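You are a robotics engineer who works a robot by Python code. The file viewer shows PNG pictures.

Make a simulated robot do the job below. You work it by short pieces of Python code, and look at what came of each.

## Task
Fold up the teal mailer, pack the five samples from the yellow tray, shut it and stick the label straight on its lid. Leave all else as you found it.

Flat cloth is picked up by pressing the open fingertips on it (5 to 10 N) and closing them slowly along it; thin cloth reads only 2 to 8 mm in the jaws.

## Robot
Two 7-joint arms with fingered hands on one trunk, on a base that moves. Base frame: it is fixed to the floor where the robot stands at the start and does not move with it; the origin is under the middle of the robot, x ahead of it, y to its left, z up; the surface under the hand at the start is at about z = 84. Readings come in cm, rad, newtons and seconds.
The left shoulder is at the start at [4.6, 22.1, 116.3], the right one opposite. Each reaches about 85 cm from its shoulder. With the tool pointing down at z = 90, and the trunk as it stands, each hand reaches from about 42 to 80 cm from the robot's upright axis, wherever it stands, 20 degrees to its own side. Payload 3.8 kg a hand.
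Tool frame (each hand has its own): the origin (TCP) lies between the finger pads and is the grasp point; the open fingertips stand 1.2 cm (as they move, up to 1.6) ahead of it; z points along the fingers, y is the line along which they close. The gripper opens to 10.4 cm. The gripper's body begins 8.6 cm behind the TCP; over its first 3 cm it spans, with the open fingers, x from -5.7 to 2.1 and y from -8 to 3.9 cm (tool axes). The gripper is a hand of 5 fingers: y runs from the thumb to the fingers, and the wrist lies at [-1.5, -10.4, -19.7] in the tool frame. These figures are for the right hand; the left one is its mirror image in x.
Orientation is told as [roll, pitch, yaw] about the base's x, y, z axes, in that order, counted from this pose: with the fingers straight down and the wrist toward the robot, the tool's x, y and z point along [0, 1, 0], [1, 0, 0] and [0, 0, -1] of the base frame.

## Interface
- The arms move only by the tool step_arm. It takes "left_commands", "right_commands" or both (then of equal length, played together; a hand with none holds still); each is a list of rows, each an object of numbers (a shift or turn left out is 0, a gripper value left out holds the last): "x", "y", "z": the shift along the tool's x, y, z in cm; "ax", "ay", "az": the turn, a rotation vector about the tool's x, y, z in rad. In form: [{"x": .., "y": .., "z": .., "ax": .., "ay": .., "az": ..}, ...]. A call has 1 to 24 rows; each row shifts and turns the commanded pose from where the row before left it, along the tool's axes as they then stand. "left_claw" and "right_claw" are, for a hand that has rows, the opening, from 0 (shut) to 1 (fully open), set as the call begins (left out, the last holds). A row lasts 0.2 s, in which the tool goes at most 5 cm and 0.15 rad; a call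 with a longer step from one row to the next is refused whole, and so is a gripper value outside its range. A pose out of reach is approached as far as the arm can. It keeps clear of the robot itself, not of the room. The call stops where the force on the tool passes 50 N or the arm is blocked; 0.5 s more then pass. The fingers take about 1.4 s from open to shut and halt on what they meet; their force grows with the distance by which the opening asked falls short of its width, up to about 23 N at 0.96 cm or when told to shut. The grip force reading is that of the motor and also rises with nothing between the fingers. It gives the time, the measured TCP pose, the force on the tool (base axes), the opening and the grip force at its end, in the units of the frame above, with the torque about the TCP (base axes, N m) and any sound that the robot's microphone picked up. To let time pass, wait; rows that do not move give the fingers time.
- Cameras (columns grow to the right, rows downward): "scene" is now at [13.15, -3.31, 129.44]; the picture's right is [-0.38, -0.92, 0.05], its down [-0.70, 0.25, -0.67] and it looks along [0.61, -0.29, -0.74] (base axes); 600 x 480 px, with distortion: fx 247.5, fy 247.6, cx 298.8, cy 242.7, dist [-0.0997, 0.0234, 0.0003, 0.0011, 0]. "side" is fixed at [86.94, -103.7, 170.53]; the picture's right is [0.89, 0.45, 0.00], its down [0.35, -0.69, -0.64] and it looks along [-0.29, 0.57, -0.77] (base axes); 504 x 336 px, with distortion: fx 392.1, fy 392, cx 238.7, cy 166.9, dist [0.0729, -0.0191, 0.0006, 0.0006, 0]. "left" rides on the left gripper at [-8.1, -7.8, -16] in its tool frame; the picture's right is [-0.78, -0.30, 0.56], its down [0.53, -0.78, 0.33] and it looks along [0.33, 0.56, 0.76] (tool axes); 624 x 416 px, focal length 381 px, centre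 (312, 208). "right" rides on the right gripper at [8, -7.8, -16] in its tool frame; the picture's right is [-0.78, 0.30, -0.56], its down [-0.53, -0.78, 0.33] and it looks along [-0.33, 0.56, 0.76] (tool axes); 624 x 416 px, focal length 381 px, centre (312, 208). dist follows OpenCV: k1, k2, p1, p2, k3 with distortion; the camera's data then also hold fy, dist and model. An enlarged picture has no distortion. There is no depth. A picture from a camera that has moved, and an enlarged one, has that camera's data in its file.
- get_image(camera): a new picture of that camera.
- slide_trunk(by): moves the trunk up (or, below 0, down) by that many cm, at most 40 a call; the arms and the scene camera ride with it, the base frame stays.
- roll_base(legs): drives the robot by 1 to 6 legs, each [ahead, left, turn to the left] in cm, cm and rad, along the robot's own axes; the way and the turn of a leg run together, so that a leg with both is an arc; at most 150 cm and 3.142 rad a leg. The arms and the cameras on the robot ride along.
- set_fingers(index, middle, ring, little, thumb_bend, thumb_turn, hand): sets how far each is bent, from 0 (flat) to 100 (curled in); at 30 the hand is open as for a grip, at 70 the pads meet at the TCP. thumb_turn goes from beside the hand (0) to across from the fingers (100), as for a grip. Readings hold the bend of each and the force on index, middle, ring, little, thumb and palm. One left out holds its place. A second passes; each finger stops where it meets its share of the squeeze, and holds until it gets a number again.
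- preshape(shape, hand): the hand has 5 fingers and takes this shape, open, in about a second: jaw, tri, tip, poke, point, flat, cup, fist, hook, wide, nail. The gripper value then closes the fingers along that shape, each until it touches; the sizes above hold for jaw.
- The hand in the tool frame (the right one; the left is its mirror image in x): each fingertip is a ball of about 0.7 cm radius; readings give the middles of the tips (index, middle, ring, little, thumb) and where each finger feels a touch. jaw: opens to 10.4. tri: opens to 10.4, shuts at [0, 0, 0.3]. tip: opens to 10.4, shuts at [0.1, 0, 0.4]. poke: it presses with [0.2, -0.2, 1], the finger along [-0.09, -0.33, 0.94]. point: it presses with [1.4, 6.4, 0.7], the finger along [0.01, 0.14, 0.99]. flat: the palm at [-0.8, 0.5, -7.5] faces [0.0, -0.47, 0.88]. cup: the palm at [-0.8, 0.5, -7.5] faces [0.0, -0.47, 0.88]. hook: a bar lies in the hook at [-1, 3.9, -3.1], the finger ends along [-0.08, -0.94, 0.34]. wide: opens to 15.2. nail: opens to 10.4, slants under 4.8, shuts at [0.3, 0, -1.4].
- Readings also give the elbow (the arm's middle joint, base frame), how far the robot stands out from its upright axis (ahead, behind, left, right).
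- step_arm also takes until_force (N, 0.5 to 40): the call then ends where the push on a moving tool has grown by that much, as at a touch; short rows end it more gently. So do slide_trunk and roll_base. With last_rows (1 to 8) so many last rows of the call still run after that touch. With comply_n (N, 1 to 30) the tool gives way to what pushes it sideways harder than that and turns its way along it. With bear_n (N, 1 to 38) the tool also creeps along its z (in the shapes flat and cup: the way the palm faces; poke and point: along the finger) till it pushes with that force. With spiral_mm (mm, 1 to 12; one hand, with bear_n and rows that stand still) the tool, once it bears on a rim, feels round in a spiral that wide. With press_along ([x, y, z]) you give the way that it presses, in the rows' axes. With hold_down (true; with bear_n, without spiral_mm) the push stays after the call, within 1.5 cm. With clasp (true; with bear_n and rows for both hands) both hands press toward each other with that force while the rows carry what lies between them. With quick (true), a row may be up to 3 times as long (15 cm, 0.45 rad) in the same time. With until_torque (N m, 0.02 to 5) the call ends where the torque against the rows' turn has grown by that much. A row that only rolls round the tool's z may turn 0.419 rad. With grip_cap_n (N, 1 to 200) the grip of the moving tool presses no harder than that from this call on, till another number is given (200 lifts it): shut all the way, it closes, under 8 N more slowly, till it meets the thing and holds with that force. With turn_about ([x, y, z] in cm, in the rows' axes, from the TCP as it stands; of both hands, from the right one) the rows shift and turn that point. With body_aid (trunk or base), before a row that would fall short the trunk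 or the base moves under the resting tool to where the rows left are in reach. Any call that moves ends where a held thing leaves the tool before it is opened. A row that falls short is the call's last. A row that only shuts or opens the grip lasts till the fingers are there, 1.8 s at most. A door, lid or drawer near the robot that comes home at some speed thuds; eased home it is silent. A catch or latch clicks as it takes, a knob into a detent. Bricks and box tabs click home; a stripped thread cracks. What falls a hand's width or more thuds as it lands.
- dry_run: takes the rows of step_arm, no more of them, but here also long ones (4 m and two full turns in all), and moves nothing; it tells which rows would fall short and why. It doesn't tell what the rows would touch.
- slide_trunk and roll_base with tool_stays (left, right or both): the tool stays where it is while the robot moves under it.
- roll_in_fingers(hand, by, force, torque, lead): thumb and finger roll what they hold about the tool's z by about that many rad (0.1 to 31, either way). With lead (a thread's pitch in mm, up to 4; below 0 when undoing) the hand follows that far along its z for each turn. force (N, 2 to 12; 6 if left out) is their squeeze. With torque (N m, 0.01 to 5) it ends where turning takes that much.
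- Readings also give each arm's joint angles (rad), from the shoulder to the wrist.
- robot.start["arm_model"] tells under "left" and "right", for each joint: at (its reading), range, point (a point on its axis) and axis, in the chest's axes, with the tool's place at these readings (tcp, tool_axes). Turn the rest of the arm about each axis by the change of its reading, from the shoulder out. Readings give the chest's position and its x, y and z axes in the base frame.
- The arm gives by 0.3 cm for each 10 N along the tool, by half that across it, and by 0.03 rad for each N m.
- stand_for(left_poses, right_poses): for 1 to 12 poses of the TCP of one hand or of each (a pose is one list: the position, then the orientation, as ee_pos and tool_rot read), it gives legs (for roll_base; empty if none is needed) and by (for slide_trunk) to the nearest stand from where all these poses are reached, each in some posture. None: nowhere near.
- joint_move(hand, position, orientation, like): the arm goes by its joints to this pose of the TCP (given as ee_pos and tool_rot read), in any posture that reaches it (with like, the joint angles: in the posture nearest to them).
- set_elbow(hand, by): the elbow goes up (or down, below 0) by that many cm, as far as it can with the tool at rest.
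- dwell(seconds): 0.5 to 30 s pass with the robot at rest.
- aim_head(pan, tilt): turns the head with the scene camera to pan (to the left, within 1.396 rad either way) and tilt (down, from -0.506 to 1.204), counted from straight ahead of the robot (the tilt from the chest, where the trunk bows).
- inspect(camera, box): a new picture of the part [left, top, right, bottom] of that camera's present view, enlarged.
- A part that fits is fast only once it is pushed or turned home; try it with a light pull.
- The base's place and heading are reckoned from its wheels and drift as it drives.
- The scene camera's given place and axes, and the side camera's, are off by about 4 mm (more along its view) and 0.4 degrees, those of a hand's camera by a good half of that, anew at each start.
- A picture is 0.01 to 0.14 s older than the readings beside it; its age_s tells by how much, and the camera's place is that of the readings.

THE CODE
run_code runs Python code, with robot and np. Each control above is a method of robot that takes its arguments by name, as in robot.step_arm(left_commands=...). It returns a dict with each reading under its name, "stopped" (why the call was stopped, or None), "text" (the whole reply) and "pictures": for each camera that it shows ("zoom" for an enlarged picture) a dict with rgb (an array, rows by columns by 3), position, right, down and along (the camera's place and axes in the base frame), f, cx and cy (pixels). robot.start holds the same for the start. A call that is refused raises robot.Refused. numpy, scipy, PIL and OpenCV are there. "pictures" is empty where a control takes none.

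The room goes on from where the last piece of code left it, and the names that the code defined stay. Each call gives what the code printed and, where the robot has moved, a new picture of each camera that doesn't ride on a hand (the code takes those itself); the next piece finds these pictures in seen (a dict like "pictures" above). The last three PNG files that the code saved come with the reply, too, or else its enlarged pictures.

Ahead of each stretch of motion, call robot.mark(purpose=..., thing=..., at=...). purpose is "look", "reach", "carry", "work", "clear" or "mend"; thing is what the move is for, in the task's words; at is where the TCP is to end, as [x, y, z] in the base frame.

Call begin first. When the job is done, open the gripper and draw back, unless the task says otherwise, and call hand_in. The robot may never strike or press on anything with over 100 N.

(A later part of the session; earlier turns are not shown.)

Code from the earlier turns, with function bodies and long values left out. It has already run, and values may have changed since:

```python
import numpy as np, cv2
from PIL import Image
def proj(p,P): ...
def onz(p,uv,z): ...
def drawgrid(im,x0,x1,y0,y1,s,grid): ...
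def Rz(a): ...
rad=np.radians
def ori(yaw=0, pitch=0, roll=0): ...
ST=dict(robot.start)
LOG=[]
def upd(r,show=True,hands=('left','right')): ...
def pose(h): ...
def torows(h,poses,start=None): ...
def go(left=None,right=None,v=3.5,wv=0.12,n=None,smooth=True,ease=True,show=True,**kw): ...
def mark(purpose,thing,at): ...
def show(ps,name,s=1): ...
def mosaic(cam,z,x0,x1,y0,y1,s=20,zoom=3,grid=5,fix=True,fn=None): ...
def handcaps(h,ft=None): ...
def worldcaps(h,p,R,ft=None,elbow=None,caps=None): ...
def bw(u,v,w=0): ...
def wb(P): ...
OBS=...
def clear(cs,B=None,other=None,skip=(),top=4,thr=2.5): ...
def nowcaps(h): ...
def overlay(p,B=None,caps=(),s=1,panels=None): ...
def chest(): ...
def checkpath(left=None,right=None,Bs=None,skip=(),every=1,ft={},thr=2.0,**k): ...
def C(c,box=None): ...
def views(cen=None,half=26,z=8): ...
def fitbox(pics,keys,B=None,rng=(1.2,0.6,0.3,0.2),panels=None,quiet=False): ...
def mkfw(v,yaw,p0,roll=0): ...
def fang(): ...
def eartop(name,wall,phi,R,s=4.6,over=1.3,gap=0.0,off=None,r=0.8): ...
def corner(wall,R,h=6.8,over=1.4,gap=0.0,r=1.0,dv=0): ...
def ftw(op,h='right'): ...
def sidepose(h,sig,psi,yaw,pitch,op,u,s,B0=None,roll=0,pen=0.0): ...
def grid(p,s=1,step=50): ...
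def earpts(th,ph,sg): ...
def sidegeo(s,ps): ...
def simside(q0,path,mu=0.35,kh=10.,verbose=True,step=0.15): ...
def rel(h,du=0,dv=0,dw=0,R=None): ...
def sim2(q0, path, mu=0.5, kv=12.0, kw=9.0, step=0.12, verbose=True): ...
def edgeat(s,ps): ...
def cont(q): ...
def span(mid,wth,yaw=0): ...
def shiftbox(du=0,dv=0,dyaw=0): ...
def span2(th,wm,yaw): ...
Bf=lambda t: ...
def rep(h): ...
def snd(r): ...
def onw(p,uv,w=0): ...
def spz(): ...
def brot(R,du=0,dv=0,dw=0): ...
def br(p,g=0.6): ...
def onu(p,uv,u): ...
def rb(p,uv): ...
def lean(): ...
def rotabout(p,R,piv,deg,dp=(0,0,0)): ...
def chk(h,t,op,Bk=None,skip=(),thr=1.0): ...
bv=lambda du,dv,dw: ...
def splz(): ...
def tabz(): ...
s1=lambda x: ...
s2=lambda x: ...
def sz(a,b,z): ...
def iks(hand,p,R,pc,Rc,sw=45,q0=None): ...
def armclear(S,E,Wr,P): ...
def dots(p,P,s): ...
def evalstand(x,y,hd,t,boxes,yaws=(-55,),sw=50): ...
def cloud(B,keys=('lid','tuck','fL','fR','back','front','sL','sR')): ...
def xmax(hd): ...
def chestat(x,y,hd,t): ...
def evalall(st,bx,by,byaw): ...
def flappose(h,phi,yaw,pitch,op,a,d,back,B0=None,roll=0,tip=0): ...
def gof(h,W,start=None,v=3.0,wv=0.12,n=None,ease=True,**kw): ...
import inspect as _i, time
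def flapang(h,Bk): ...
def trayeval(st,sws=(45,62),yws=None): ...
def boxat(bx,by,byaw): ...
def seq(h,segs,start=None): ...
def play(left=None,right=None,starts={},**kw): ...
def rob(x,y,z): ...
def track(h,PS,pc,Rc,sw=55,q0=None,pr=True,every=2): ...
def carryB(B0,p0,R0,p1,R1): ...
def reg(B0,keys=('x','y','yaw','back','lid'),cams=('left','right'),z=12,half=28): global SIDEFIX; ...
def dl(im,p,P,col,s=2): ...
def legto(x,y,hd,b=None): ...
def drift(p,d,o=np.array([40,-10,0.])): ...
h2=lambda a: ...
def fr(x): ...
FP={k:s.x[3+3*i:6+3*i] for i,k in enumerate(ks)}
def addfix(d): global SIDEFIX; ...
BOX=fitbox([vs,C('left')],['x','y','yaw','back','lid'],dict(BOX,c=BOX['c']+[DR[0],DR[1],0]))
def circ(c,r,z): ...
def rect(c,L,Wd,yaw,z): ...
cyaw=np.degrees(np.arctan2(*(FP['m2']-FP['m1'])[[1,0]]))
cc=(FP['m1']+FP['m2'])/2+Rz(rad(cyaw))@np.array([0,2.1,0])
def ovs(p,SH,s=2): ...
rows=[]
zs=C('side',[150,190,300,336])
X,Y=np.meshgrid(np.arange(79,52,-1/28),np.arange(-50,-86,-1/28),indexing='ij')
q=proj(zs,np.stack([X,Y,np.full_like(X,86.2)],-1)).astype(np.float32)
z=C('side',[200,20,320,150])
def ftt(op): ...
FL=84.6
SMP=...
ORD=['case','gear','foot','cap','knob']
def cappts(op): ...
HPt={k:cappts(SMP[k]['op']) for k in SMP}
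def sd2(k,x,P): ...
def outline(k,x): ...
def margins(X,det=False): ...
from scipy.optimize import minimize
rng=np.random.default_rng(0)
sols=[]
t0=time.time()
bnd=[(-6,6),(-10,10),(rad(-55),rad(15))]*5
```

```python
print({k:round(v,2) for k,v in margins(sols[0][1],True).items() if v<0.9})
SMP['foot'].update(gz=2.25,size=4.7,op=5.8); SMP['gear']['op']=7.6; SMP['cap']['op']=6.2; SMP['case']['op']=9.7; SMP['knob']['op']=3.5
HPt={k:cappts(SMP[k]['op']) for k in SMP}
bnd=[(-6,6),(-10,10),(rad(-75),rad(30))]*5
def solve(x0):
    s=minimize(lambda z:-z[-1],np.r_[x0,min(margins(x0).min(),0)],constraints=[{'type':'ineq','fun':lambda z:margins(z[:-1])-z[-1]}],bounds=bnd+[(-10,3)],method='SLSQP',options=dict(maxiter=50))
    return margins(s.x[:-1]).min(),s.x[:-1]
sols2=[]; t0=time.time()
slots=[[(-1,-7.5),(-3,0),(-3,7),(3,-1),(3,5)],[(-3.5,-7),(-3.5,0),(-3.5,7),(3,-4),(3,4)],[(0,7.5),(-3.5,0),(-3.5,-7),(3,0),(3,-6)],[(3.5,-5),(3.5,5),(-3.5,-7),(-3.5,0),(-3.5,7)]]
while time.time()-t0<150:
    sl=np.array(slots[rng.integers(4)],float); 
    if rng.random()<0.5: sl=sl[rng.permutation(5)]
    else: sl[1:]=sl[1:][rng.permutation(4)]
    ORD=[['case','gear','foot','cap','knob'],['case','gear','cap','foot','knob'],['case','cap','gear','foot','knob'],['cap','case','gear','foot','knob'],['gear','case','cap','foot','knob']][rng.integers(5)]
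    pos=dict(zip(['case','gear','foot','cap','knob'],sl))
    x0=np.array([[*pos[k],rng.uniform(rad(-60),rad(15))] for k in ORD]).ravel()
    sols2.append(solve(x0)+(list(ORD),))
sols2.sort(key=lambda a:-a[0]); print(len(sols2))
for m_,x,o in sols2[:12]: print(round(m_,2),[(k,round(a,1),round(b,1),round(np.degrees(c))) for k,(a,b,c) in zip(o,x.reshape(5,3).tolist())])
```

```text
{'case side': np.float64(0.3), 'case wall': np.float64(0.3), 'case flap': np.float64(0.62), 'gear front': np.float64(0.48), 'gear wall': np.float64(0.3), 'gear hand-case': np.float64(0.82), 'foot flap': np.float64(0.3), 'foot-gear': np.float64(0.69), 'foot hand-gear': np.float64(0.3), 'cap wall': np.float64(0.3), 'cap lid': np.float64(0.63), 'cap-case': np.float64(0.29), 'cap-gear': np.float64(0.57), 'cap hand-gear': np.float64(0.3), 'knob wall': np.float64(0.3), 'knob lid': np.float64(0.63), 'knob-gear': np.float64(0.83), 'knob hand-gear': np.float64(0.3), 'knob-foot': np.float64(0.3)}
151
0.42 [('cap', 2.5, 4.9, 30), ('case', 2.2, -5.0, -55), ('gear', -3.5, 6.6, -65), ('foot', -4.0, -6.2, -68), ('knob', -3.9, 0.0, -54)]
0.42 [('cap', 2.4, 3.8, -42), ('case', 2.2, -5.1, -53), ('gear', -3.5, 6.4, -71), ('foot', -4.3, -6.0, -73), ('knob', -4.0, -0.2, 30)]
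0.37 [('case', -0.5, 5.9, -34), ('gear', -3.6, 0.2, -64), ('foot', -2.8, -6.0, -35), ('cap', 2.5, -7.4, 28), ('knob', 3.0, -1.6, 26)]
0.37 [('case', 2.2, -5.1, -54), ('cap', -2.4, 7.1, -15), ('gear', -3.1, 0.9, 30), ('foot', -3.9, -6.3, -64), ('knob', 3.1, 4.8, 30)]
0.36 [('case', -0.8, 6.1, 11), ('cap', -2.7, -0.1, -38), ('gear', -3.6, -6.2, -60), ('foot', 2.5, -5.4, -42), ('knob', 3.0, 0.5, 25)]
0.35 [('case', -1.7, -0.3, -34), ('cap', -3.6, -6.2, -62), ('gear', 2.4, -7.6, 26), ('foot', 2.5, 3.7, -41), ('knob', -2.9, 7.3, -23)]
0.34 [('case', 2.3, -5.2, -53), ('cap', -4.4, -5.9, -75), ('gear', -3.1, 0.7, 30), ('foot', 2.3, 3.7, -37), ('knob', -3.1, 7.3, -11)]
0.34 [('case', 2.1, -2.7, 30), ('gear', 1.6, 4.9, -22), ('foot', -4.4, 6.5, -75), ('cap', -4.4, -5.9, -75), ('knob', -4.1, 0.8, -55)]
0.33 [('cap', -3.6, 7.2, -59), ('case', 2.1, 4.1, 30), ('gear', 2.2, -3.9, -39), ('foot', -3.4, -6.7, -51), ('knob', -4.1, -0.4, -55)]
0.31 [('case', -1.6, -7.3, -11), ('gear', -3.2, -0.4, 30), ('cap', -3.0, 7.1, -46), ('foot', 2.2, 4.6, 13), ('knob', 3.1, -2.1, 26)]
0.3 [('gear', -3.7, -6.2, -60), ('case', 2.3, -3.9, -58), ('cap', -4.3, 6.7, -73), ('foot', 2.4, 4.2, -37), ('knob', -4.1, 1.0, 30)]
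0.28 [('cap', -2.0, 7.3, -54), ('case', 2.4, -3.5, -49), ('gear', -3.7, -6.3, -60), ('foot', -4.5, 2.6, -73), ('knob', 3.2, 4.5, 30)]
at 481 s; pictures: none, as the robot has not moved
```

```python
def margins(X,det=False):
    X=X.reshape(5,3); M={}
    for i,k in enumerate(ORD):
        x=X[i]; O=outline(k,x); M[k+' side']=min(12.03-O[:,1].max()-0.6,12.03+O[:,1].min()-0.85); M[k+' front']=O[:,0].min()+8.27-0.35; M[k+' back']=8.27-O[:,0].max()+0.2
        P0,Rr=HPt[k]; P=P0@ori(np.degrees(x[2]),0).T+[x[0],x[1],SMP[k]['gz']]
        dw=np.minimum(8.27+0.055*np.minimum(P[:,2],8.3)-abs(P[:,0]),12.03-abs(P[:,1])); up=np.maximum(P[:,2]-8.3,0)
        M[k+' wall']=(np.where(up>0,np.hypot(np.maximum(dw,0),up),dw)-Rr).min()
        M[k+' lid']=(8.8-P[:,0]-Rr).min(); M[k+' flap']=(np.hypot(np.maximum(2.0-P[:,0],0),np.maximum(11.1-abs(P[:,1]),0))-Rr)[P[:,2]<27].min()
        for j in range(i):
            kj=ORD[j]; M[k+'-'+kj]=sd2(kj,X[j],O).min()+0.15
            M[k+' hand-'+kj]=(np.hypot(np.maximum(sd2(kj,X[j],P),0),np.maximum(P[:,2]-SMP[kj]['h'],0))-Rr).min()
    return M if det else np.array(list(M.values()))
bnd=[(-6,6),(-10,10),(rad(-72),rad(20))]*5
sols3=[]; t0=time.time()
for m_,x,o in sols2[:60]:
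    ORD=o; sols3.append(solve(np.clip(x,[b[0] for b in bnd],[b[1] for b in bnd]))+(o,))
while time.time()-t0<150:
    sl=np.array(slots[rng.integers(4)],float)[rng.permutation(5)]
    ORD=[['case','gear','cap','foot','knob'],['case','cap','gear','foot','knob'],['cap','case','gear','foot','knob'],['cap','case','foot','gear','knob']][rng.integers(4)]
    x0=np.array([[*sl[i],rng.uniform(rad(-60),rad(15))] for i in range(5)]).ravel()
    sols3.append(solve(x0)+(list(ORD),))
sols3.sort(key=lambda a:-a[0]); print(len(sols3))
for m_,x,o in sols3[:14]: print(round(m_,2),[(k,round(a,1),round(b,1),round(np.degrees(c))) for k,(a,b,c) in zip(o,x.reshape(5,3).tolist())])
```

```text
102
0.6 [('case', 2.1, 2.9, -46), ('cap', -4.4, 1.0, -72), ('gear', 2.4, -5.6, -43), ('foot', -4.0, -6.1, -62), ('knob', -4.2, 7.9, -55)]
0.56 [('case', 2.1, 3.1, -45), ('gear', -4.0, -0.4, -63), ('foot', 2.5, -5.1, -54), ('cap', -3.0, -7.0, -37), ('knob', -4.2, 7.9, -55)]
0.54 [('cap', 2.4, 4.5, 20), ('case', 2.5, -5.1, -52), ('gear', -4.0, 6.5, -65), ('foot', -4.2, -6.2, -63), ('knob', -3.9, -0.2, -45)]
0.52 [('cap', 2.5, 3.7, -40), ('case', 2.5, -5.1, -52), ('gear', -4.0, 6.5, -68), ('foot', -4.0, -6.2, -61), ('knob', -4.0, -0.3, 20)]
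0.51 [('case', -1.4, 6.1, 3), ('cap', -2.8, 0.1, -27), ('gear', -3.6, -6.2, -54), ('foot', 2.7, -5.9, -43), ('knob', 3.2, -0.0, 20)]
0.48 [('cap', 2.7, -1.8, -44), ('case', -1.9, -6.2, -24), ('foot', -3.6, 7.6, -50), ('gear', -2.7, 1.4, 20), ('knob', 3.2, 4.5, 20)]
0.45 [('gear', -4.1, -6.0, -62), ('case', 2.5, -4.0, -56), ('cap', -4.5, 6.6, -71), ('foot', 2.4, 4.2, -34), ('knob', -4.1, 0.8, 20)]
0.45 [('cap', -2.2, 7.2, -54), ('case', 2.5, -4.1, -56), ('gear', -4.1, -6.0, -62), ('foot', -4.7, 2.3, -72), ('knob', 3.2, 4.5, 20)]
0.45 [('case', -1.5, -7.0, -11), ('cap', -2.7, -0.8, 11), ('gear', -2.9, 7.1, -29), ('foot', 2.6, 4.1, 20), ('knob', 3.2, -1.7, 20)]
0.44 [('case', -0.5, 5.8, -34), ('gear', -4.1, 0.3, -63), ('foot', -3.2, -5.9, -37), ('cap', 2.5, -7.8, 20), ('knob', 3.1, -1.7, 20)]
0.43 [('case', 2.6, -5.2, -51), ('cap', -2.8, 7.2, -25), ('gear', -2.8, 0.9, 20), ('foot', -4.1, -6.3, -61), ('knob', 3.1, 4.5, 20)]
0.43 [('case', -1.2, -7.8, 0), ('gear', -4.1, 0.7, -62), ('foot', 2.7, -1.0, -49), ('cap', -3.2, 7.0, -42), ('knob', 2.5, 4.9, -13)]
0.42 [('case', -0.4, -7.8, 0), ('gear', -2.8, 1.3, 20), ('foot', 2.3, 4.8, -31), ('cap', 2.5, -2.0, 20), ('knob', -4.4, 7.8, -58)]
0.41 [('cap', -3.5, 7.5, -50), ('case', 1.8, 3.4, 20), ('gear', 1.9, -4.0, -28), ('foot', -3.0, -8.1, -21), ('knob', -4.5, -1.7, -58)]
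at 481 s; pictures: none, as the robot has not moved
```

```python
LAY=sols3[0]; LAY2=sols3[1]
OBS['tray']=np.array([[x,y,86.2] for x in np.arange(55.4,75.2,0.4) for y in(-52.9,-82.45)]+[[x,y,86.2] for y in np.arange(-82.4,-52.8,0.4) for x in(55.4,75.0)])
def solid(k,c,yaw,z0):
    O=outline(k,np.r_[c[:2],yaw]); h=SMP[k]['h']; P=[np.c_[c[:2]+(O-c[:2])*s,np.full(len(O),z0+h)] for s in(1,.66,.33)]+[np.c_[O,np.full(len(O),z0+h/2)]]
    if k=='knob': P.append(circ(c,1.2,z0+3.35)); P.append(circ(c,1.2,z0+2.5))
    if k=='gear': P.append(circ(c,1.15,z0+2.2))
    return np.vstack(P)
for k in SMP: OBS[k]=solid(k,SMP[k]['c'],rad(SMP[k]['yaw']),FL)
def gp(k,dz=0): return (np.r_[SMP[k]['c'],FL+SMP[k]['gz']+dz],ori(SMP[k]['yaw'],0))
g=gp('case'); print(g[0])
cs=worldcaps('left',*g,caps=handcaps('left',ftt(10.0))); print(clear(cs,BOX,thr=6,top=8,skip=('table',)))
W=[(np.array([63,-47,98.5]),ori(-52,1)),(gp('case',7)[0]+[-0.6,2.5,0],ori(-42,0)),gp('case',3.5)]
checkpath(left=W,ft={'left':ftt(10.0)},thr=6,skip=('table','tray','case','cap','knob','foot','gear'),v=3.8)
print(robot.dry_run(left_commands=torows('left',seq('left',[(W,12)])))['text'])
```

```text
[ 68.451 -66.838  85.85 ]
[(0.2, 'thc', 'case'), (0.6, 'f1b', 'tray'), (3.3, 'thb', 'foot'), (4.1, 'thc', 'cap'), (4.3, 'f0b', 'gear'), (4.3, 'thc', 'knob')]
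5 left [(5.4, 'cam', 'card')]
every row is in reach
left fingertips at the last pose, as now bent (base frame): [[72.0, -71.0, 89.0], [73.4, -69.9, 89.0], [69.4, -64.4, 94.5], [70.1, -63.4, 95.1], [63.9, -62.9, 89.2]]
at 481 s; pictures: scene, side
```

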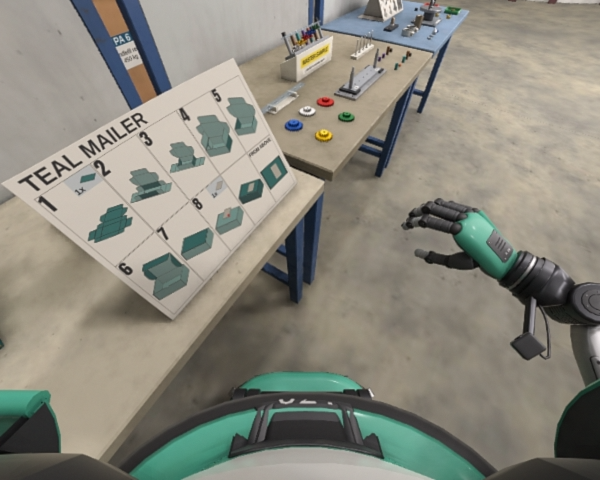

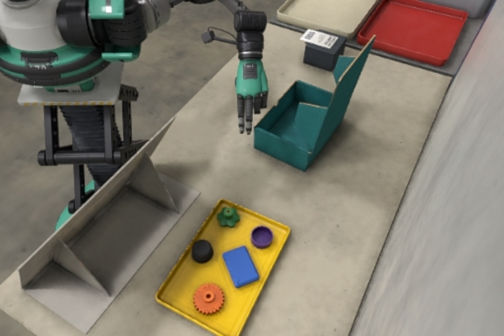

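```python
def ovS(p,s=1.5,extra=()):
    SH=list(extra)
    for k,o in SMP.items():
        if 'placed' in o: c,yw,z0=o['placed'][:2],o['placed'][2],84.48
        else: c,yw,z0=o['c'],rad(o['yaw']),FL
        if k=='case': SH.append(rect(np.r_[c,0],8.85,5.85,np.degrees(yw),z0+1.15))
        else: SH.append(circ(c,{'foot':2.25,'knob':1.2}.get(k,o['R']),z0+{'gear':1.35,'foot':2.65,'cap':1.9,'knob':3.35}[k]))
    SH=[P for P in SH if ((P-p['position'])@p['along']).min()>3]
    return ovs(p,SH,s)
mark('reach','blue case (sample)',g[0])
r=go(left=W,v=3.8); print(ST['left_joint angles'],ST['left_fingertips'])
show([ovS(C('left'),1.3),ovS(C('side',[165,170,310,325]),1.3)],'a.png')
```

```text
t 483.9 stopped: None {"left joints allow a turn about the tool's z of": [1.396, -1.92]}
  left [68.22, -66.42, 89.12] [  0.1   0.  -41.1] F [-0.1, 0.0, 0.2] w 10.34 ff [0.0, 0.1, 0.0, 0.0, 0.0, 0.0] elb [ 47. -29. 114.]
  off target left [-0.23  0.42 -0.23]
[1.443, 1.311, -1.478, 1.464, 1.127, -0.874, 0.681] [[-0.92, 5.8, 0.28], [0.95, 5.85, 0.4], [2.45, -0.8, -5.47], [3.65, -0.92, -6.19], [0.0, -5.89, 0.15]]
at 484 s; pictures: scene, side, a.png
```

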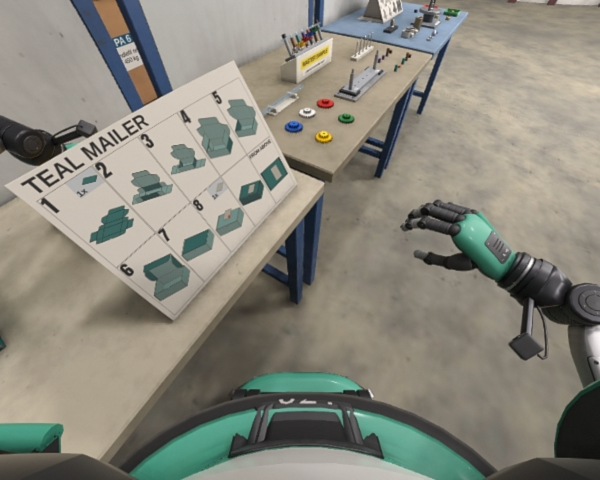

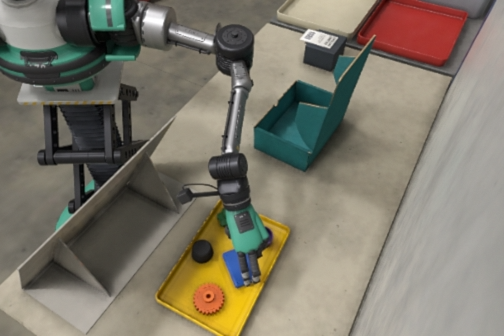

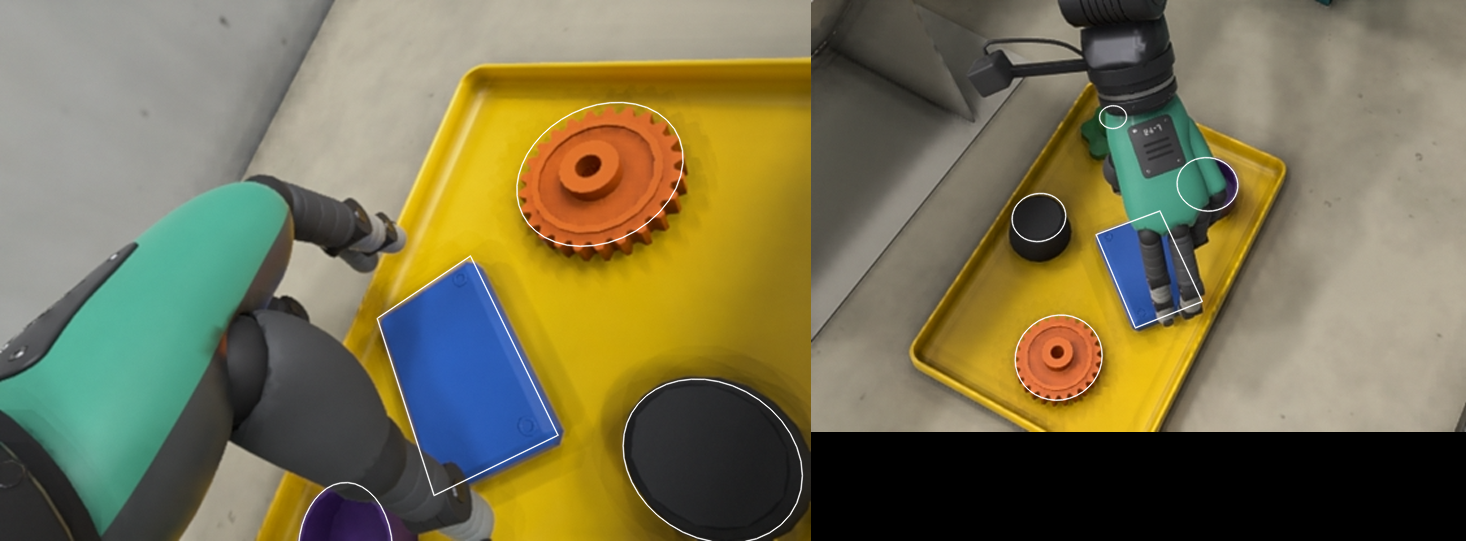

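```python
g=gp('case'); g=(g[0]+[-0.1,0,0.05],g[1])
r=go(left=[g],n=4,left_claw=0.97,until_force=6); rep('left')
if not r['stopped']:
    mark('reach','blue case (sample)',g[0])
    r=upd(robot.step_arm(left_commands=[{}],left_claw=0.0,grip_cap_n=10),hands=('left',)); print(ST['left_grasp_force'],ST['left_fingertips'],ST.get('left_touch'))
show([ovS(C('left'),1.3),ovS(C('side',[165,170,310,325]),1.3)],'a.png')
```

```text
t 485.6 stopped: None {"left joints allow a turn about the tool's z of": [1.222, -1.745]}
  left [68.46, -67.22, 86.02] [  0.1  -0.1 -40.5] F [0.6, 1.1, 0.3] w 9.87 ff [0.0, 0.0, 0.0, 0.1, 0.0, 0.0] elb [ 48. -30. 113.]
  off target left [ 0.11 -0.38  0.12]
left tcp [  9.18 -47.27   1.67] touch [[8.92, -47.75, 1.2], [9.92, -46.4, 1.27], [10.87, -45.06, 1.69], None, [8.53, -46.71, 1.54]] F [0.6, 1.1, 0.3] [0.0, 0.0, 0.0, 0.1, 0.0, 0.0]
t 486.6 stopped: None {'left_mean force': [-0.09, -0.12, 0.09], 'left_touch': [None, [0.9, 4.13, 0.4], None, None, [0.01, -4.74, 0.04]], 'right_mean force': [-0.22, -0.16, -0.32], "left joints allow a turn about the tool's z of": [1.222, -1.745]}
  left [68.46, -67.21, 86.02] [  0.1  -0.1 -40.5] F [-0.6, 0.1, 0.6] w 9.15 ff [0.0, 0.9, 0.1, 0.0, 1.0, 0.1] elb [ 48. -30. 113.]
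4.2 [[-0.82, 5.38, 0.5], [0.92, 4.85, 0.36], [2.53, -0.69, -5.58], [3.62, -0.84, -6.26], [0.09, -5.52, 0.3]] [None, [0.9, 4.13, 0.4], None, None, [0.01, -4.74, 0.04]]
at 487 s; pictures: scene, side, a.png
```

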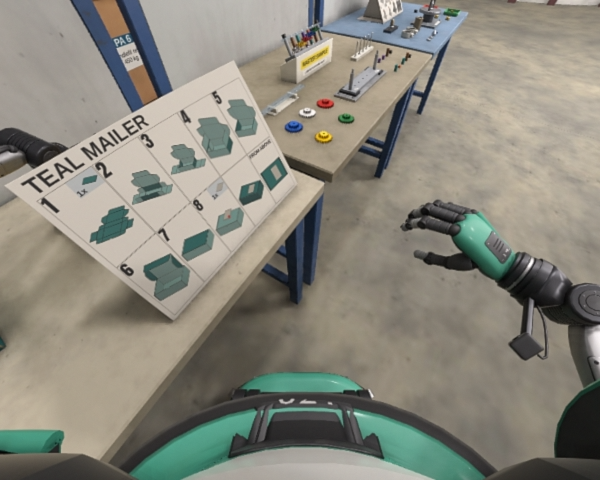

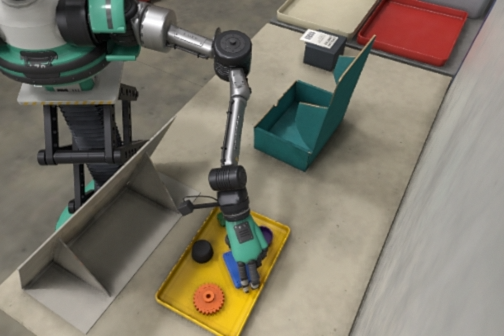

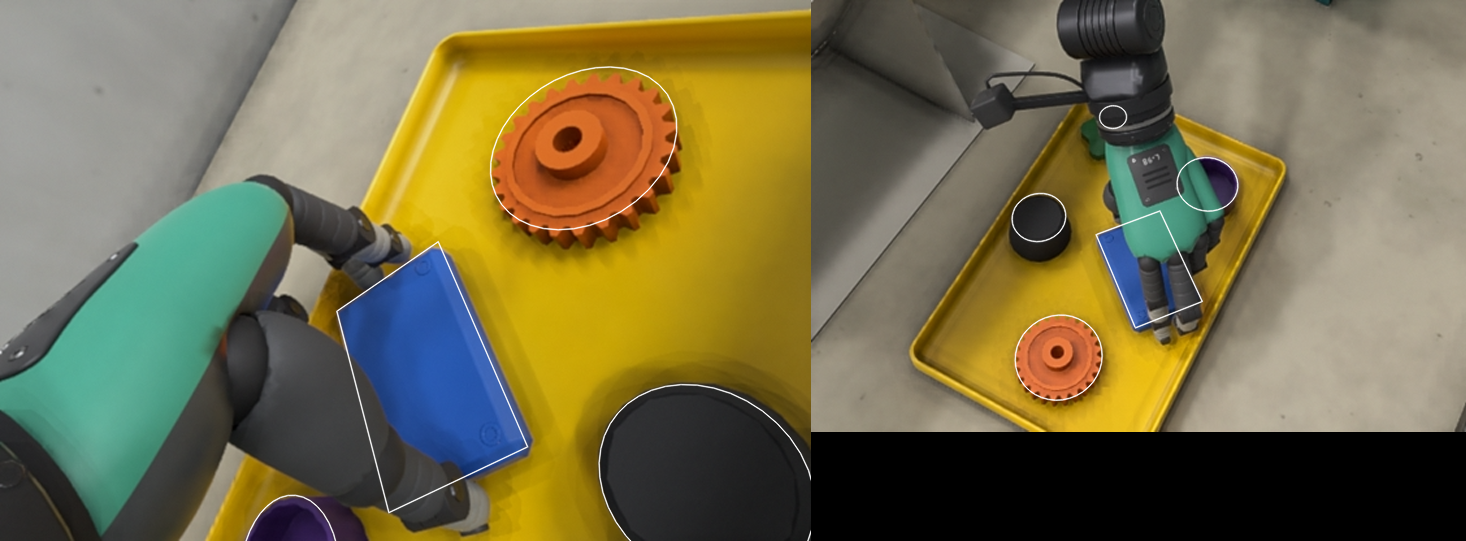

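```python
r=upd(robot.dwell(seconds=0.5),hands=('left',)); print(ST['left_grasp_force'],ST['left_fingertips'],ST.get('left_touch'))
show([C('left',[200,120,480,416]),C('side',[215,235,285,305])],'a.png',1.2)
```

```text
t 487.1 stopped: None {'left_mean force': [0.46, 0.14, 0.77], 'left_touch': [[-0.9, 4.61, 0.05], [0.85, 4.55, 0.4], None, None, [-0.02, -4.45, 0.06]], 'right_mean force': [0.18, 0.46, -0.01]}
  left [68.45, -67.21, 86.06] [  0.1   0.1 -40.5] F [0.3, 0.2, 1.7] w 9.15 ff [2.0, 5.6, 0.1, 0.1, 7.7, 0.0] elb [ 48. -30. 113.]
10.0 [[-0.8, 5.17, 0.49], [0.9, 5.06, 0.44], [2.47, -0.64, -5.87], [3.61, -0.82, -6.38], [0.08, -5.08, 0.39]] [[-0.9, 4.61, 0.05], [0.85, 4.55, 0.4], None, None, [-0.02, -4.45, 0.06]]
at 487 s; pictures: scene, side, a.png
```

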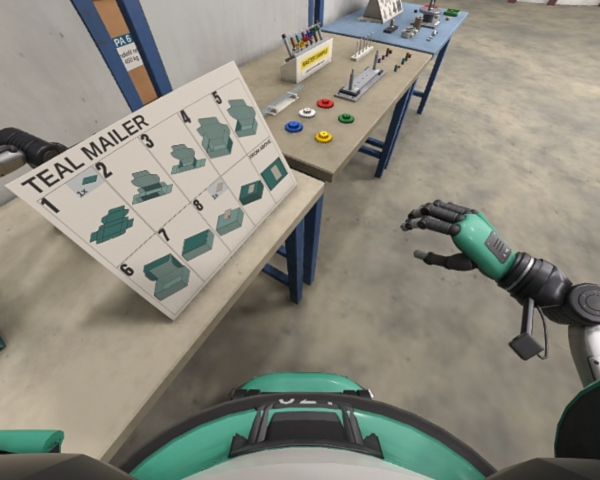

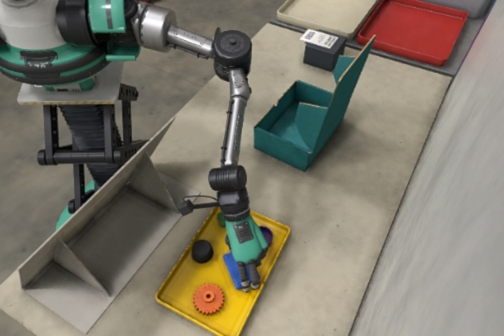

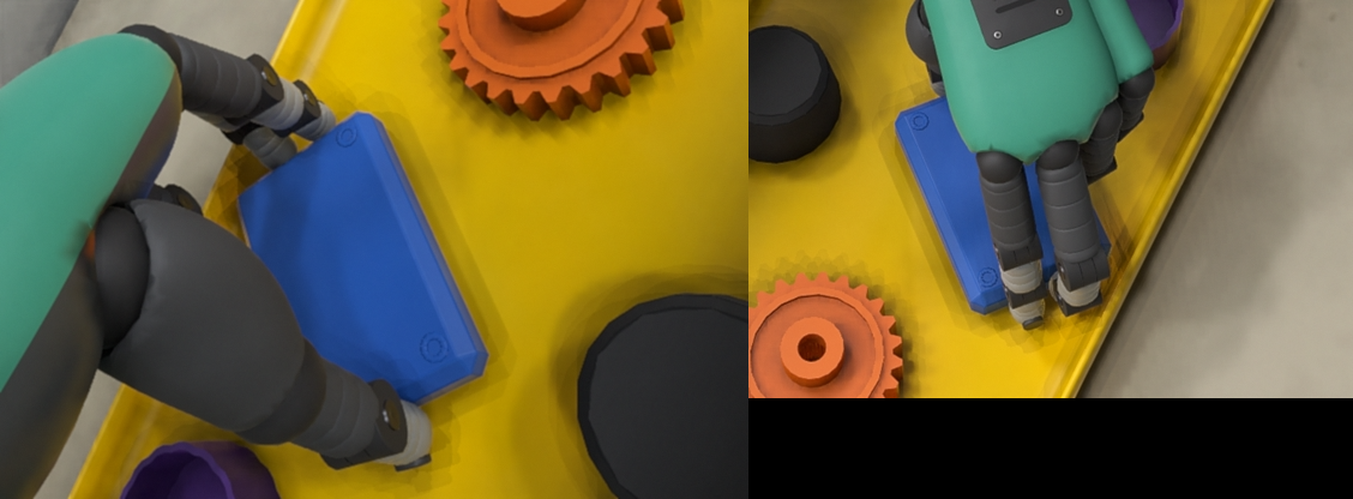

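```python
zc=C('left',[200,120,480,416]); a=onz(zc,(347/1.2,133/1.2),86.15); b=onz(zc,(433/1.2,347/1.2),86.15)
cy=np.arctan2(*(a-b)[[1,0]]); c_=(a+b)/2+Rz(cy)@np.array([0,2.1,0]); p,R=pose('left'); print(np.degrees(cy),c_,R.T@(c_-p))
def inhand(k,c,yw,z0=FL):
    p,R=pose('left'); SMP[k]['off']=R.T@(np.r_[c[:2],z0]-p); SMP[k]['dyaw']=yw-np.arctan2(R[1,1],R[0,1]); SMP[k]['R0']=R
def placepose(k,u,v,psi,dz=0):
    o=SMP[k]; yw=BOX['yaw']+rad(psi)-o['dyaw']; R=Rz(yw-np.arctan2(o['R0'][1,1],o['R0'][0,1]))@o['R0']
    return (bw(u,v,dz)-R@o['off'],R)
inhand('case',c_,cy); SMP['case']['off'][1]=0.06; print(SMP['case']['off'],np.degrees(SMP['case']['dyaw']))
OBS.pop('case',None)
def carrypath(k,u,v,psi,top=1.5):
    p,R=pose('left'); t=placepose(k,u,v,psi); y0=np.degrees(np.arctan2(R[1,1],R[0,1])); y1=np.degrees(np.arctan2(t[1][1,1],t[1][0,1])); zc=t[0][2]+10.6
    yy=lambda s: ori(y0+(y1-y0)*s,0)
    W=[(p+[0,0.3,3.5],R),(np.array([min(p[0],65)*0.5+32,p[1]*0.55+(-42)*0.45,zc-0.5]),yy(0.3)),(bw(-7.0,-12.5,zc+1-84.35),yy(0.7))]
    tb=wb(t[0]); W+=[(bw(min(tb[0],0)*0.6-1.2,tb[1]*0.7-2,zc+0.5-84.35),yy(0.95)),(t[0]+[0,0,7.0],t[1]),(t[0]+[0,0,top],t[1])]
    return W,t
W,t=carrypath('case',2.1,3.0,-45.5)
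for w in W: print(w[0].round(1))
checkpath(left=W,thr=3,skip=('table','base'),v=3.8)
print(robot.dry_run(left_commands=torows('left',seq('left',[(W,22)])))['text'])
```

```text
-40.75610506353435 [ 68.681 -67.014  86.15 ] [ 0.299  0.049 -0.089]
[0.296 0.06  1.461] -0.24798894778514255
[ 68.4 -66.9  89.6]
[ 64.5 -55.9  95.9]
[ 56.4 -30.8  97.4]
[ 63.6 -19.1  96.9]
[ 66.9 -16.6  92.8]
[ 66.9 -16.6  87.3]
0 left [(1.9, 'f1c', 'tray')]
  row 12 left short 0.9 [ 1.93  2.57 -1.57  2.12  1.62 -1.19 -0.25]
  row 13 left short 1.0 [ 2.14  2.57 -1.57  1.99  1.57 -1.38 -0.4 ]
13 left [(2.6, 'f1a', 'fR')]
17 left [(2.0, 'f1b', 'lid'), (2.4, 'palm3', 'fL'), (2.5, 'f1c', 'back')]
18 left [(1.5, 'f1b', 'back'), (1.5, 'f1b', 'lid'), (1.9, 'flange', 'fL')]
19 left [(1.4, 'f1b', 'back'), (1.5, 'f1a', 'lid'), (1.7, 'flange', 'fL')]
20 left [(1.3, 'f1b', 'back'), (1.5, 'flange', 'fL'), (1.8, 'f3a', 'lid')]
every row is in reach
left fingertips at the last pose, as now bent (base frame): [[69.6, -21.1, 86.8], [70.9, -20.0, 86.9], [68.5, -14.4, 93.1], [69.3, -13.7, 93.7], [63.9, -12.6, 86.9]]
at 487 s; pictures: scene, side, 1640_zoom.png
```

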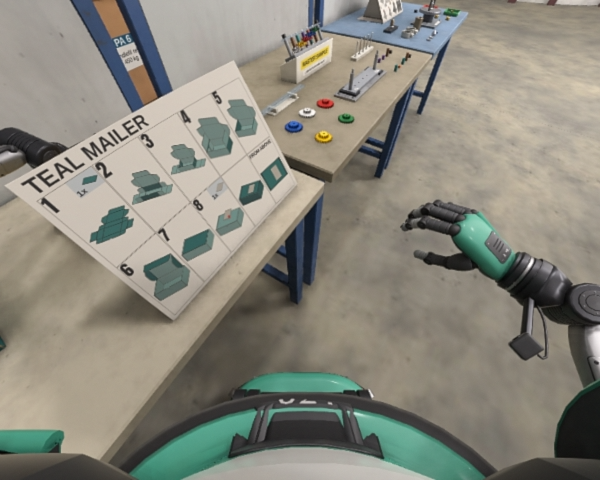

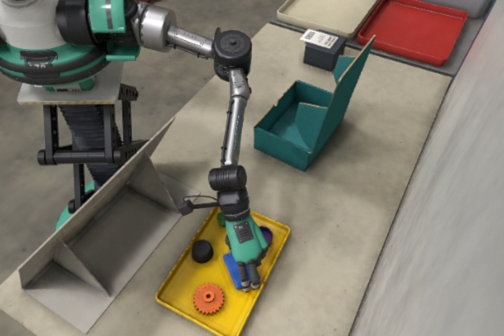

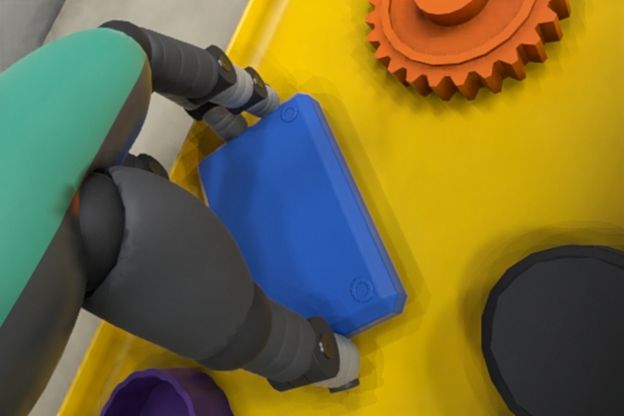

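```python
mark('carry','blue case (sample)',t[0])
PL=seq('left',[(W[:-1],21)])
r=play(left=PL); CM=PL[-1]; print(ST['left_joint angles'],ST['left_grasp_force'])
vs=views(cen=BOX['c']+[0,0,8],half=20)[0]; pl=C('left')
Bn=fitbox([vs,pl],['x','y','yaw'],BOX)
show([overlay(pl,Bn),overlay(vs,Bn)],'a.png',1.3)
```

```text
t 493.4 stopped: None {'left_touch': [[-0.87, 4.53, 0.11], [0.95, 4.47, 0.33], None, None, [0.0, -4.45, 0.09]], "left joints allow a turn about the tool's z of": [1.396, -2.094]}
  left [67.0, -16.51, 92.72] [ -0.2   0.1 -52. ] F [0.7, 0.3, -0.4] w 9.14 ff [1.4, 5.9, 0.0, 0.0, 7.3, 0.0] elb [ 31. -13. 100.]
[-0.522, 0.716, 1.559, 1.447, 1.283, -1.634, -0.867] 9.9
{'x': 64.78, 'y': -19.22, 'yaw': -6.48} n 287 med 0.036
at 493 s; pictures: scene, side, a.png
```

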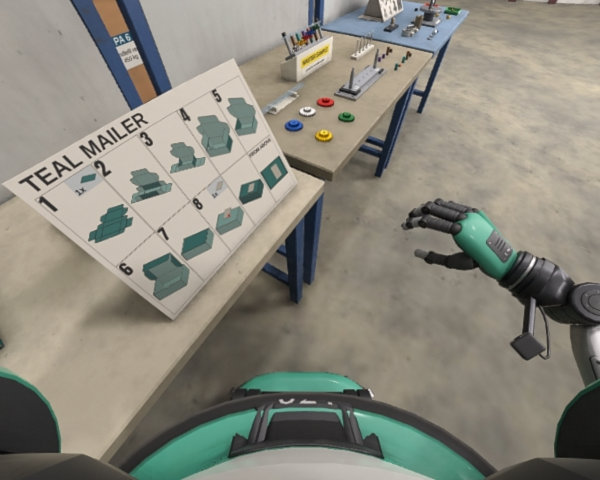

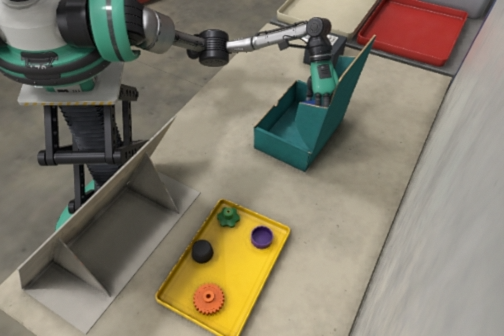

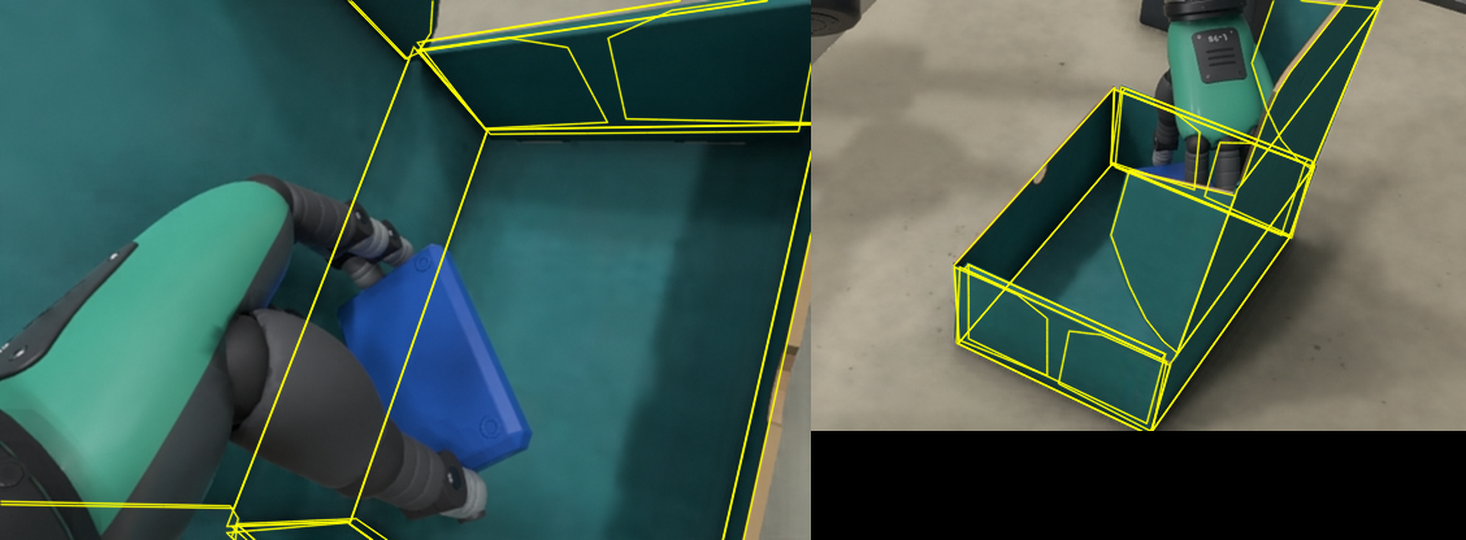

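```python
BOX.update(c=Bn['c'],yaw=Bn['yaw'])
t=placepose('case',2.2,3.0,-45.5,0.0)
PL=seq('left',[([t],5)],start=CM); r=play(left=PL,starts={'left':CM}); CM=PL[-1]
print(wb(pose('left')[0]).round(2), wb(t[0]).round(2))
show([C('left')],'a.png',1.3)
```

```text
t 494.9 stopped: None {'left_touch': [[-0.9, 4.52, 0.04], [0.89, 4.51, 0.42], None, None, [0.02, -4.46, 0.15]], "left joints allow a turn about the tool's z of": [1.222, -2.443]}
  left [67.07, -16.51, 85.92] [  0.   -0.1 -52. ] F [0.3, 0.3, -0.9] w 9.14 ff [1.5, 5.9, 0.0, 0.1, 7.3, 0.1] elb [ 30. -14.  98.]
[1.97 2.95 1.57] [1.95 2.83 1.46]
at 495 s; pictures: scene, side, a.png
```

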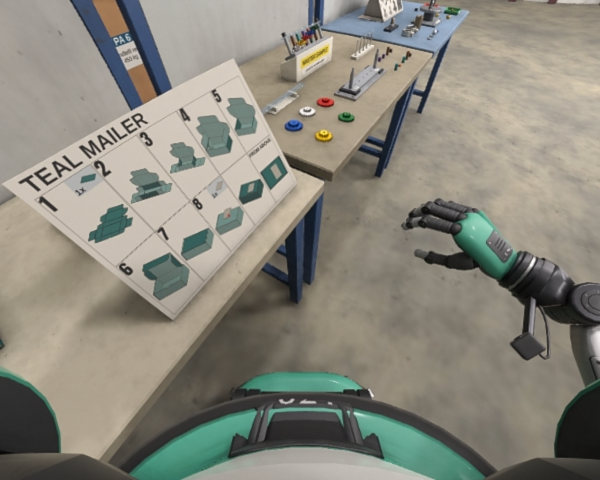

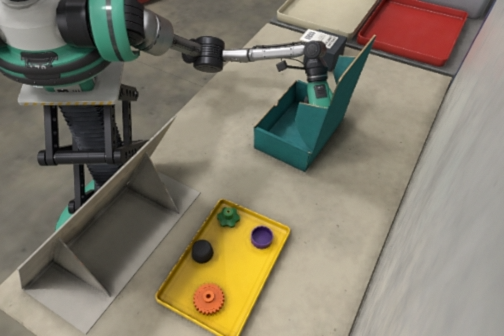

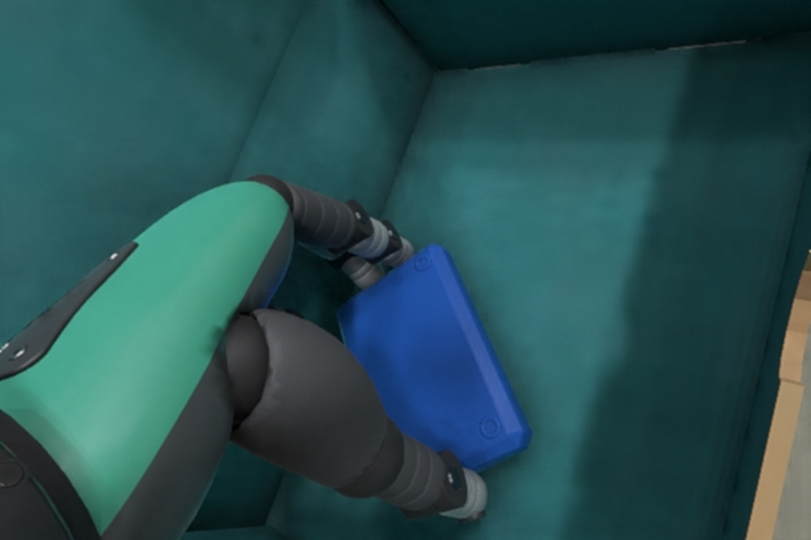

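```python
def release(k,op,lift=8.0,down=0.1):
    global CM
    a=(CM[0]-[0,0,down],CM[1]); b=(CM[0]+[0,0,lift]+bv(-0.4,0,0),CM[1])
    PL=seq('left',[([a],1,False),(None,2),([(a[0]+[0,0,2.2],a[1]),b],4)],start=CM)
    mark('clear',NAME[k],b[0]); r=play(left=PL,starts={'left':CM},left_claw=op/10.4); CM=PL[-1]; return r
NAME={'case':'blue case (sample)','cap':'purple cap (sample)','gear':'orange gear (sample)','foot':'black foot (sample)','knob':'green knob (sample)'}
r=release('case',10.1)
SMP['case']['placed']=np.r_[bw(2.2,3.1,0)[:2],BOX['yaw']+rad(-45.5)]
def ovS(p,s=1.5,extra=()):
    SH=list(extra)
    for k,o in SMP.items():
        if 'placed' in o: c,yw,z0=o['placed'][:2],o['placed'][2],84.35
        else: c,yw,z0=o['c'],rad(o['yaw']),FL
        if k=='case': SH.append(rect(np.r_[c,0],9.0,5.85,np.degrees(yw),z0+1.15))
        else: SH.append(circ(c,{'foot':2.25,'knob':1.2}.get(k,o['R']),z0+{'gear':1.35,'foot':2.65,'cap':1.9,'knob':3.35}[k]))
    for z in(0,8.25): SH.append(np.array([bw(a*(8.27+z*0.05),b*12.03,z) for a,b in[(1,1),(1,0),(1,-1),(0,-1),(-1,-1),(-1,0),(-1,1),(0,1),(1,1)]]))
    SH=[P for P in SH if ((P-p['position'])@p['along']).min()>2]
    return ovs(p,SH,s)
show([ovS(C('left'),1.3),ovS(views(cen=BOX['c']+[0,0,6],half=16)[0],1.3)],'a.png')
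```

```text
t 498.3 stopped: None {"left joints allow a turn about the tool's z of": [1.222, -2.094]}
  left [66.78, -16.55, 94.09] [  0.1  -0.1 -52. ] F [-0.3, -0.4, 0.6] w 10.02 ff [0.0, 0.1, 0.0, 0.1, 0.0, 0.0] elb [ 32. -13. 100.]
  off target left [0.14 0.04 0.28]
at 498 s; pictures: scene, side, a.png
```

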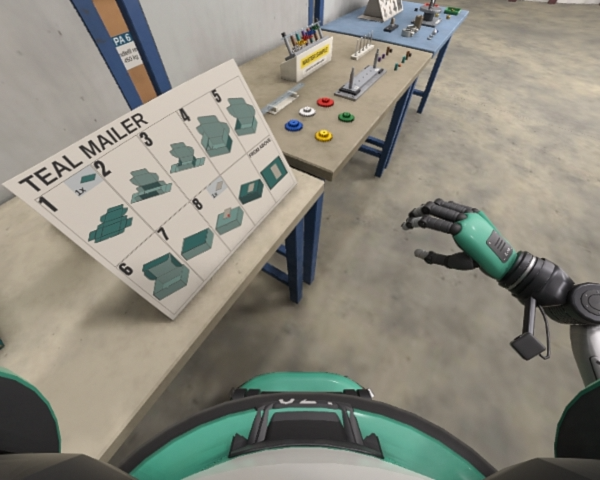

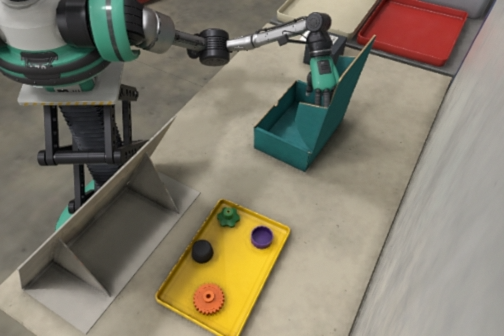

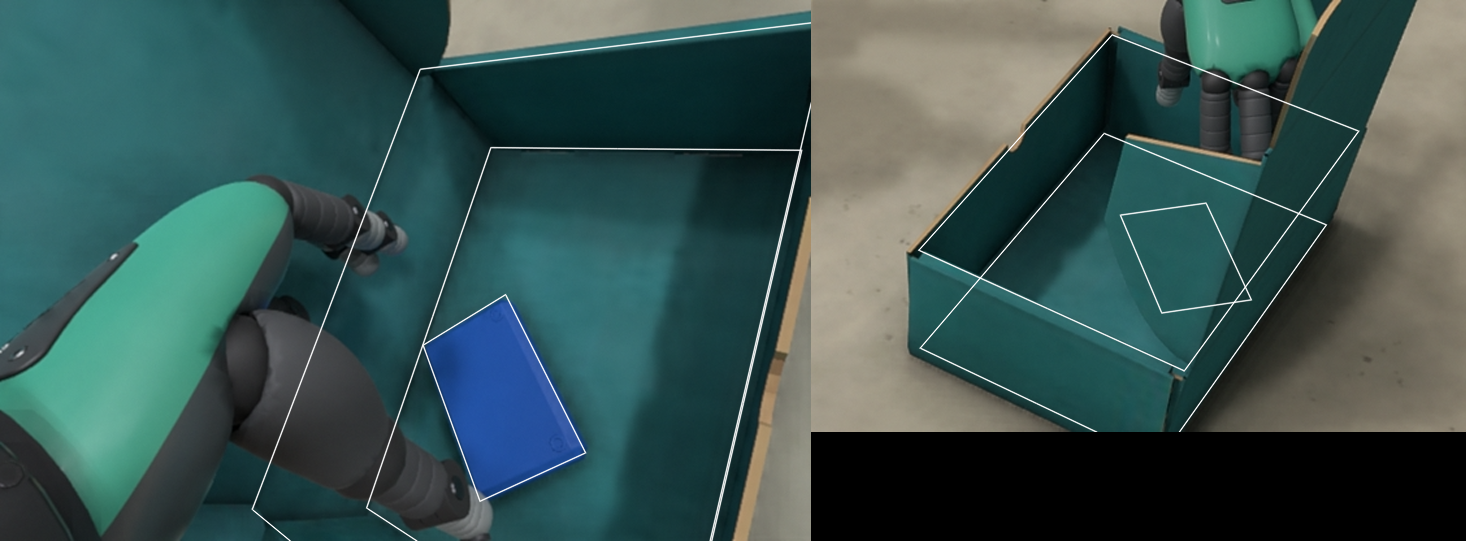

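```python
def yawof(R): return np.degrees(np.arctan2(R[1,1],R[0,1]))-90+0 if False else np.degrees(np.arctan2(R[1,1],R[0,1]))
def fetchpath(k,top=0.0):
    p,R=CM; g=gp(k); y0=yawof(R); y1=SMP[k]['yaw']; yy=lambda s: ori(y0+(y1-y0)*s,0); pb=wb(p)
    W=[(bw(min(pb[0],0)*0.6-1.6,pb[1]*0.6-3,12.0),yy(0.1)),(bw(-7.0,-13,12.3),yy(0.35))]
    W+=[(np.array([max(g[0][0],60)*0.6+25.0,g[0][1]*0.55-42*0.45,95.3]),yy(0.75)),(g[0]+[0,0.4,4.5],g[1]),(g[0]+[0,0,top],g[1])]
    return W,g
def precheck(W,n,op,k,thr=3.0,sw=45):
    PL=seq('left',[(W,n)],start=CM); hc=handcaps('left',ftt(op)); pc,Rc=chest(); best={}; q=np.array(ST['left_joint angles']); CL=cloud(BOX)
    for i,t in enumerate(PL):
        for d,n_,o in clear(worldcaps('left',*t,caps=hc),BOX,thr=thr,top=12,skip=('table','base',k)):
            if d<best.get(o,(99,))[0]: best[o]=(d,n_,i)
        q,e,S,E,Wr,s=iks('left',*t,pc,Rc,sw,q0=q)
        for o,P in(('arm-card',OBS['card']),('arm-box',CL)):
            d=round(armclear(S,E,Wr,P),1)
            if d<best.get(o,(99,))[0]: best[o]=(float(d),i)
    print(best); print(robot.dry_run(left_commands=torows('left',PL[:24],start=CM))['text'].split('\n')[0]); return PL
W,g=fetchpath('cap'); PL=precheck(W,18,6.4,'cap')
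```

```text
{'arm-card': (11.7, 15), 'arm-box': (6.7, 0), 'fR': (2.3, 'f1a', 4), 'pR': (2.6, 'f1c', 5), 'sR': (2.7, 'f0c', 5), 'iR': (2.7, 'f1c', 5), 'tray': (0.4, 'f1b', 17)}
every row is in reach
at 498 s; pictures: scene, side
```

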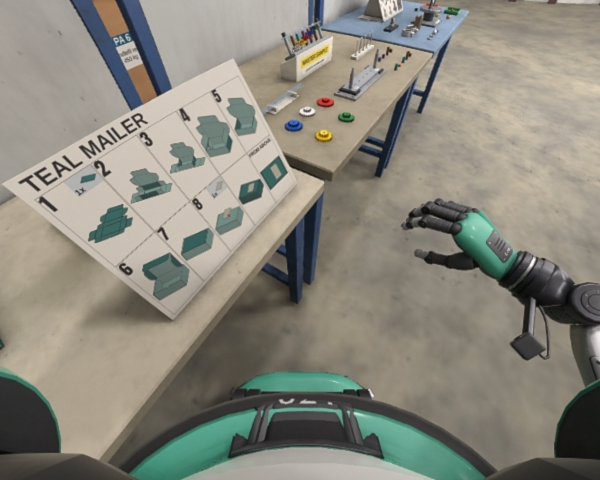

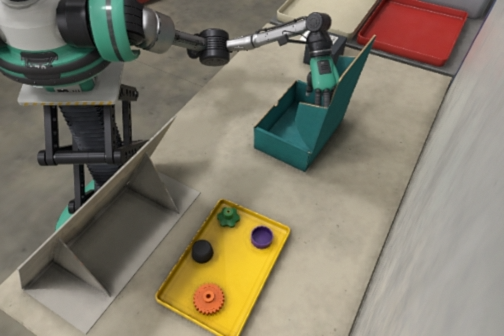

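```python
W,g=fetchpath('cap',2.4); W=W[:3]+[(g[0]+[0,0.8,5.5],g[1]),W[-1]]
PL=seq('left',[(W,17)],start=CM); mark('reach',NAME['cap'],g[0])
r=play(left=PL,starts={'left':CM},left_claw=6.5/10.4); CM=PL[-1]; print(pose('left')[0]-CM[0],ST['left_joint angles'],ST['left_fingertips'])
show([ovS(C('left'),1.3),ovS(C('side',[165,170,310,325]),1.3)],'a.png')
```

```text
t 502.3 stopped: None {"left joints allow a turn about the tool's z of": [1.396, -1.745]}
  left [69.79, -57.96, 88.48] [ -0.2   0.2 -45.5] F [0.2, 0.4, 0.6] w 6.67 ff [0.0, 0.0, 0.0, 0.1, 0.0, 0.0] elb [ 44. -23. 106.]
[ 0.099 -0.069  0.08 ] [0.12, 1.227, 0.103, 1.562, 1.065, -1.035, 0.272] [[-0.89, 3.95, 0.39], [0.91, 3.86, 0.39], [2.48, -0.72, -5.47], [3.58, -0.72, -6.06], [0.03, -4.03, 0.31]]
at 502 s; pictures: scene, side, a.png
```

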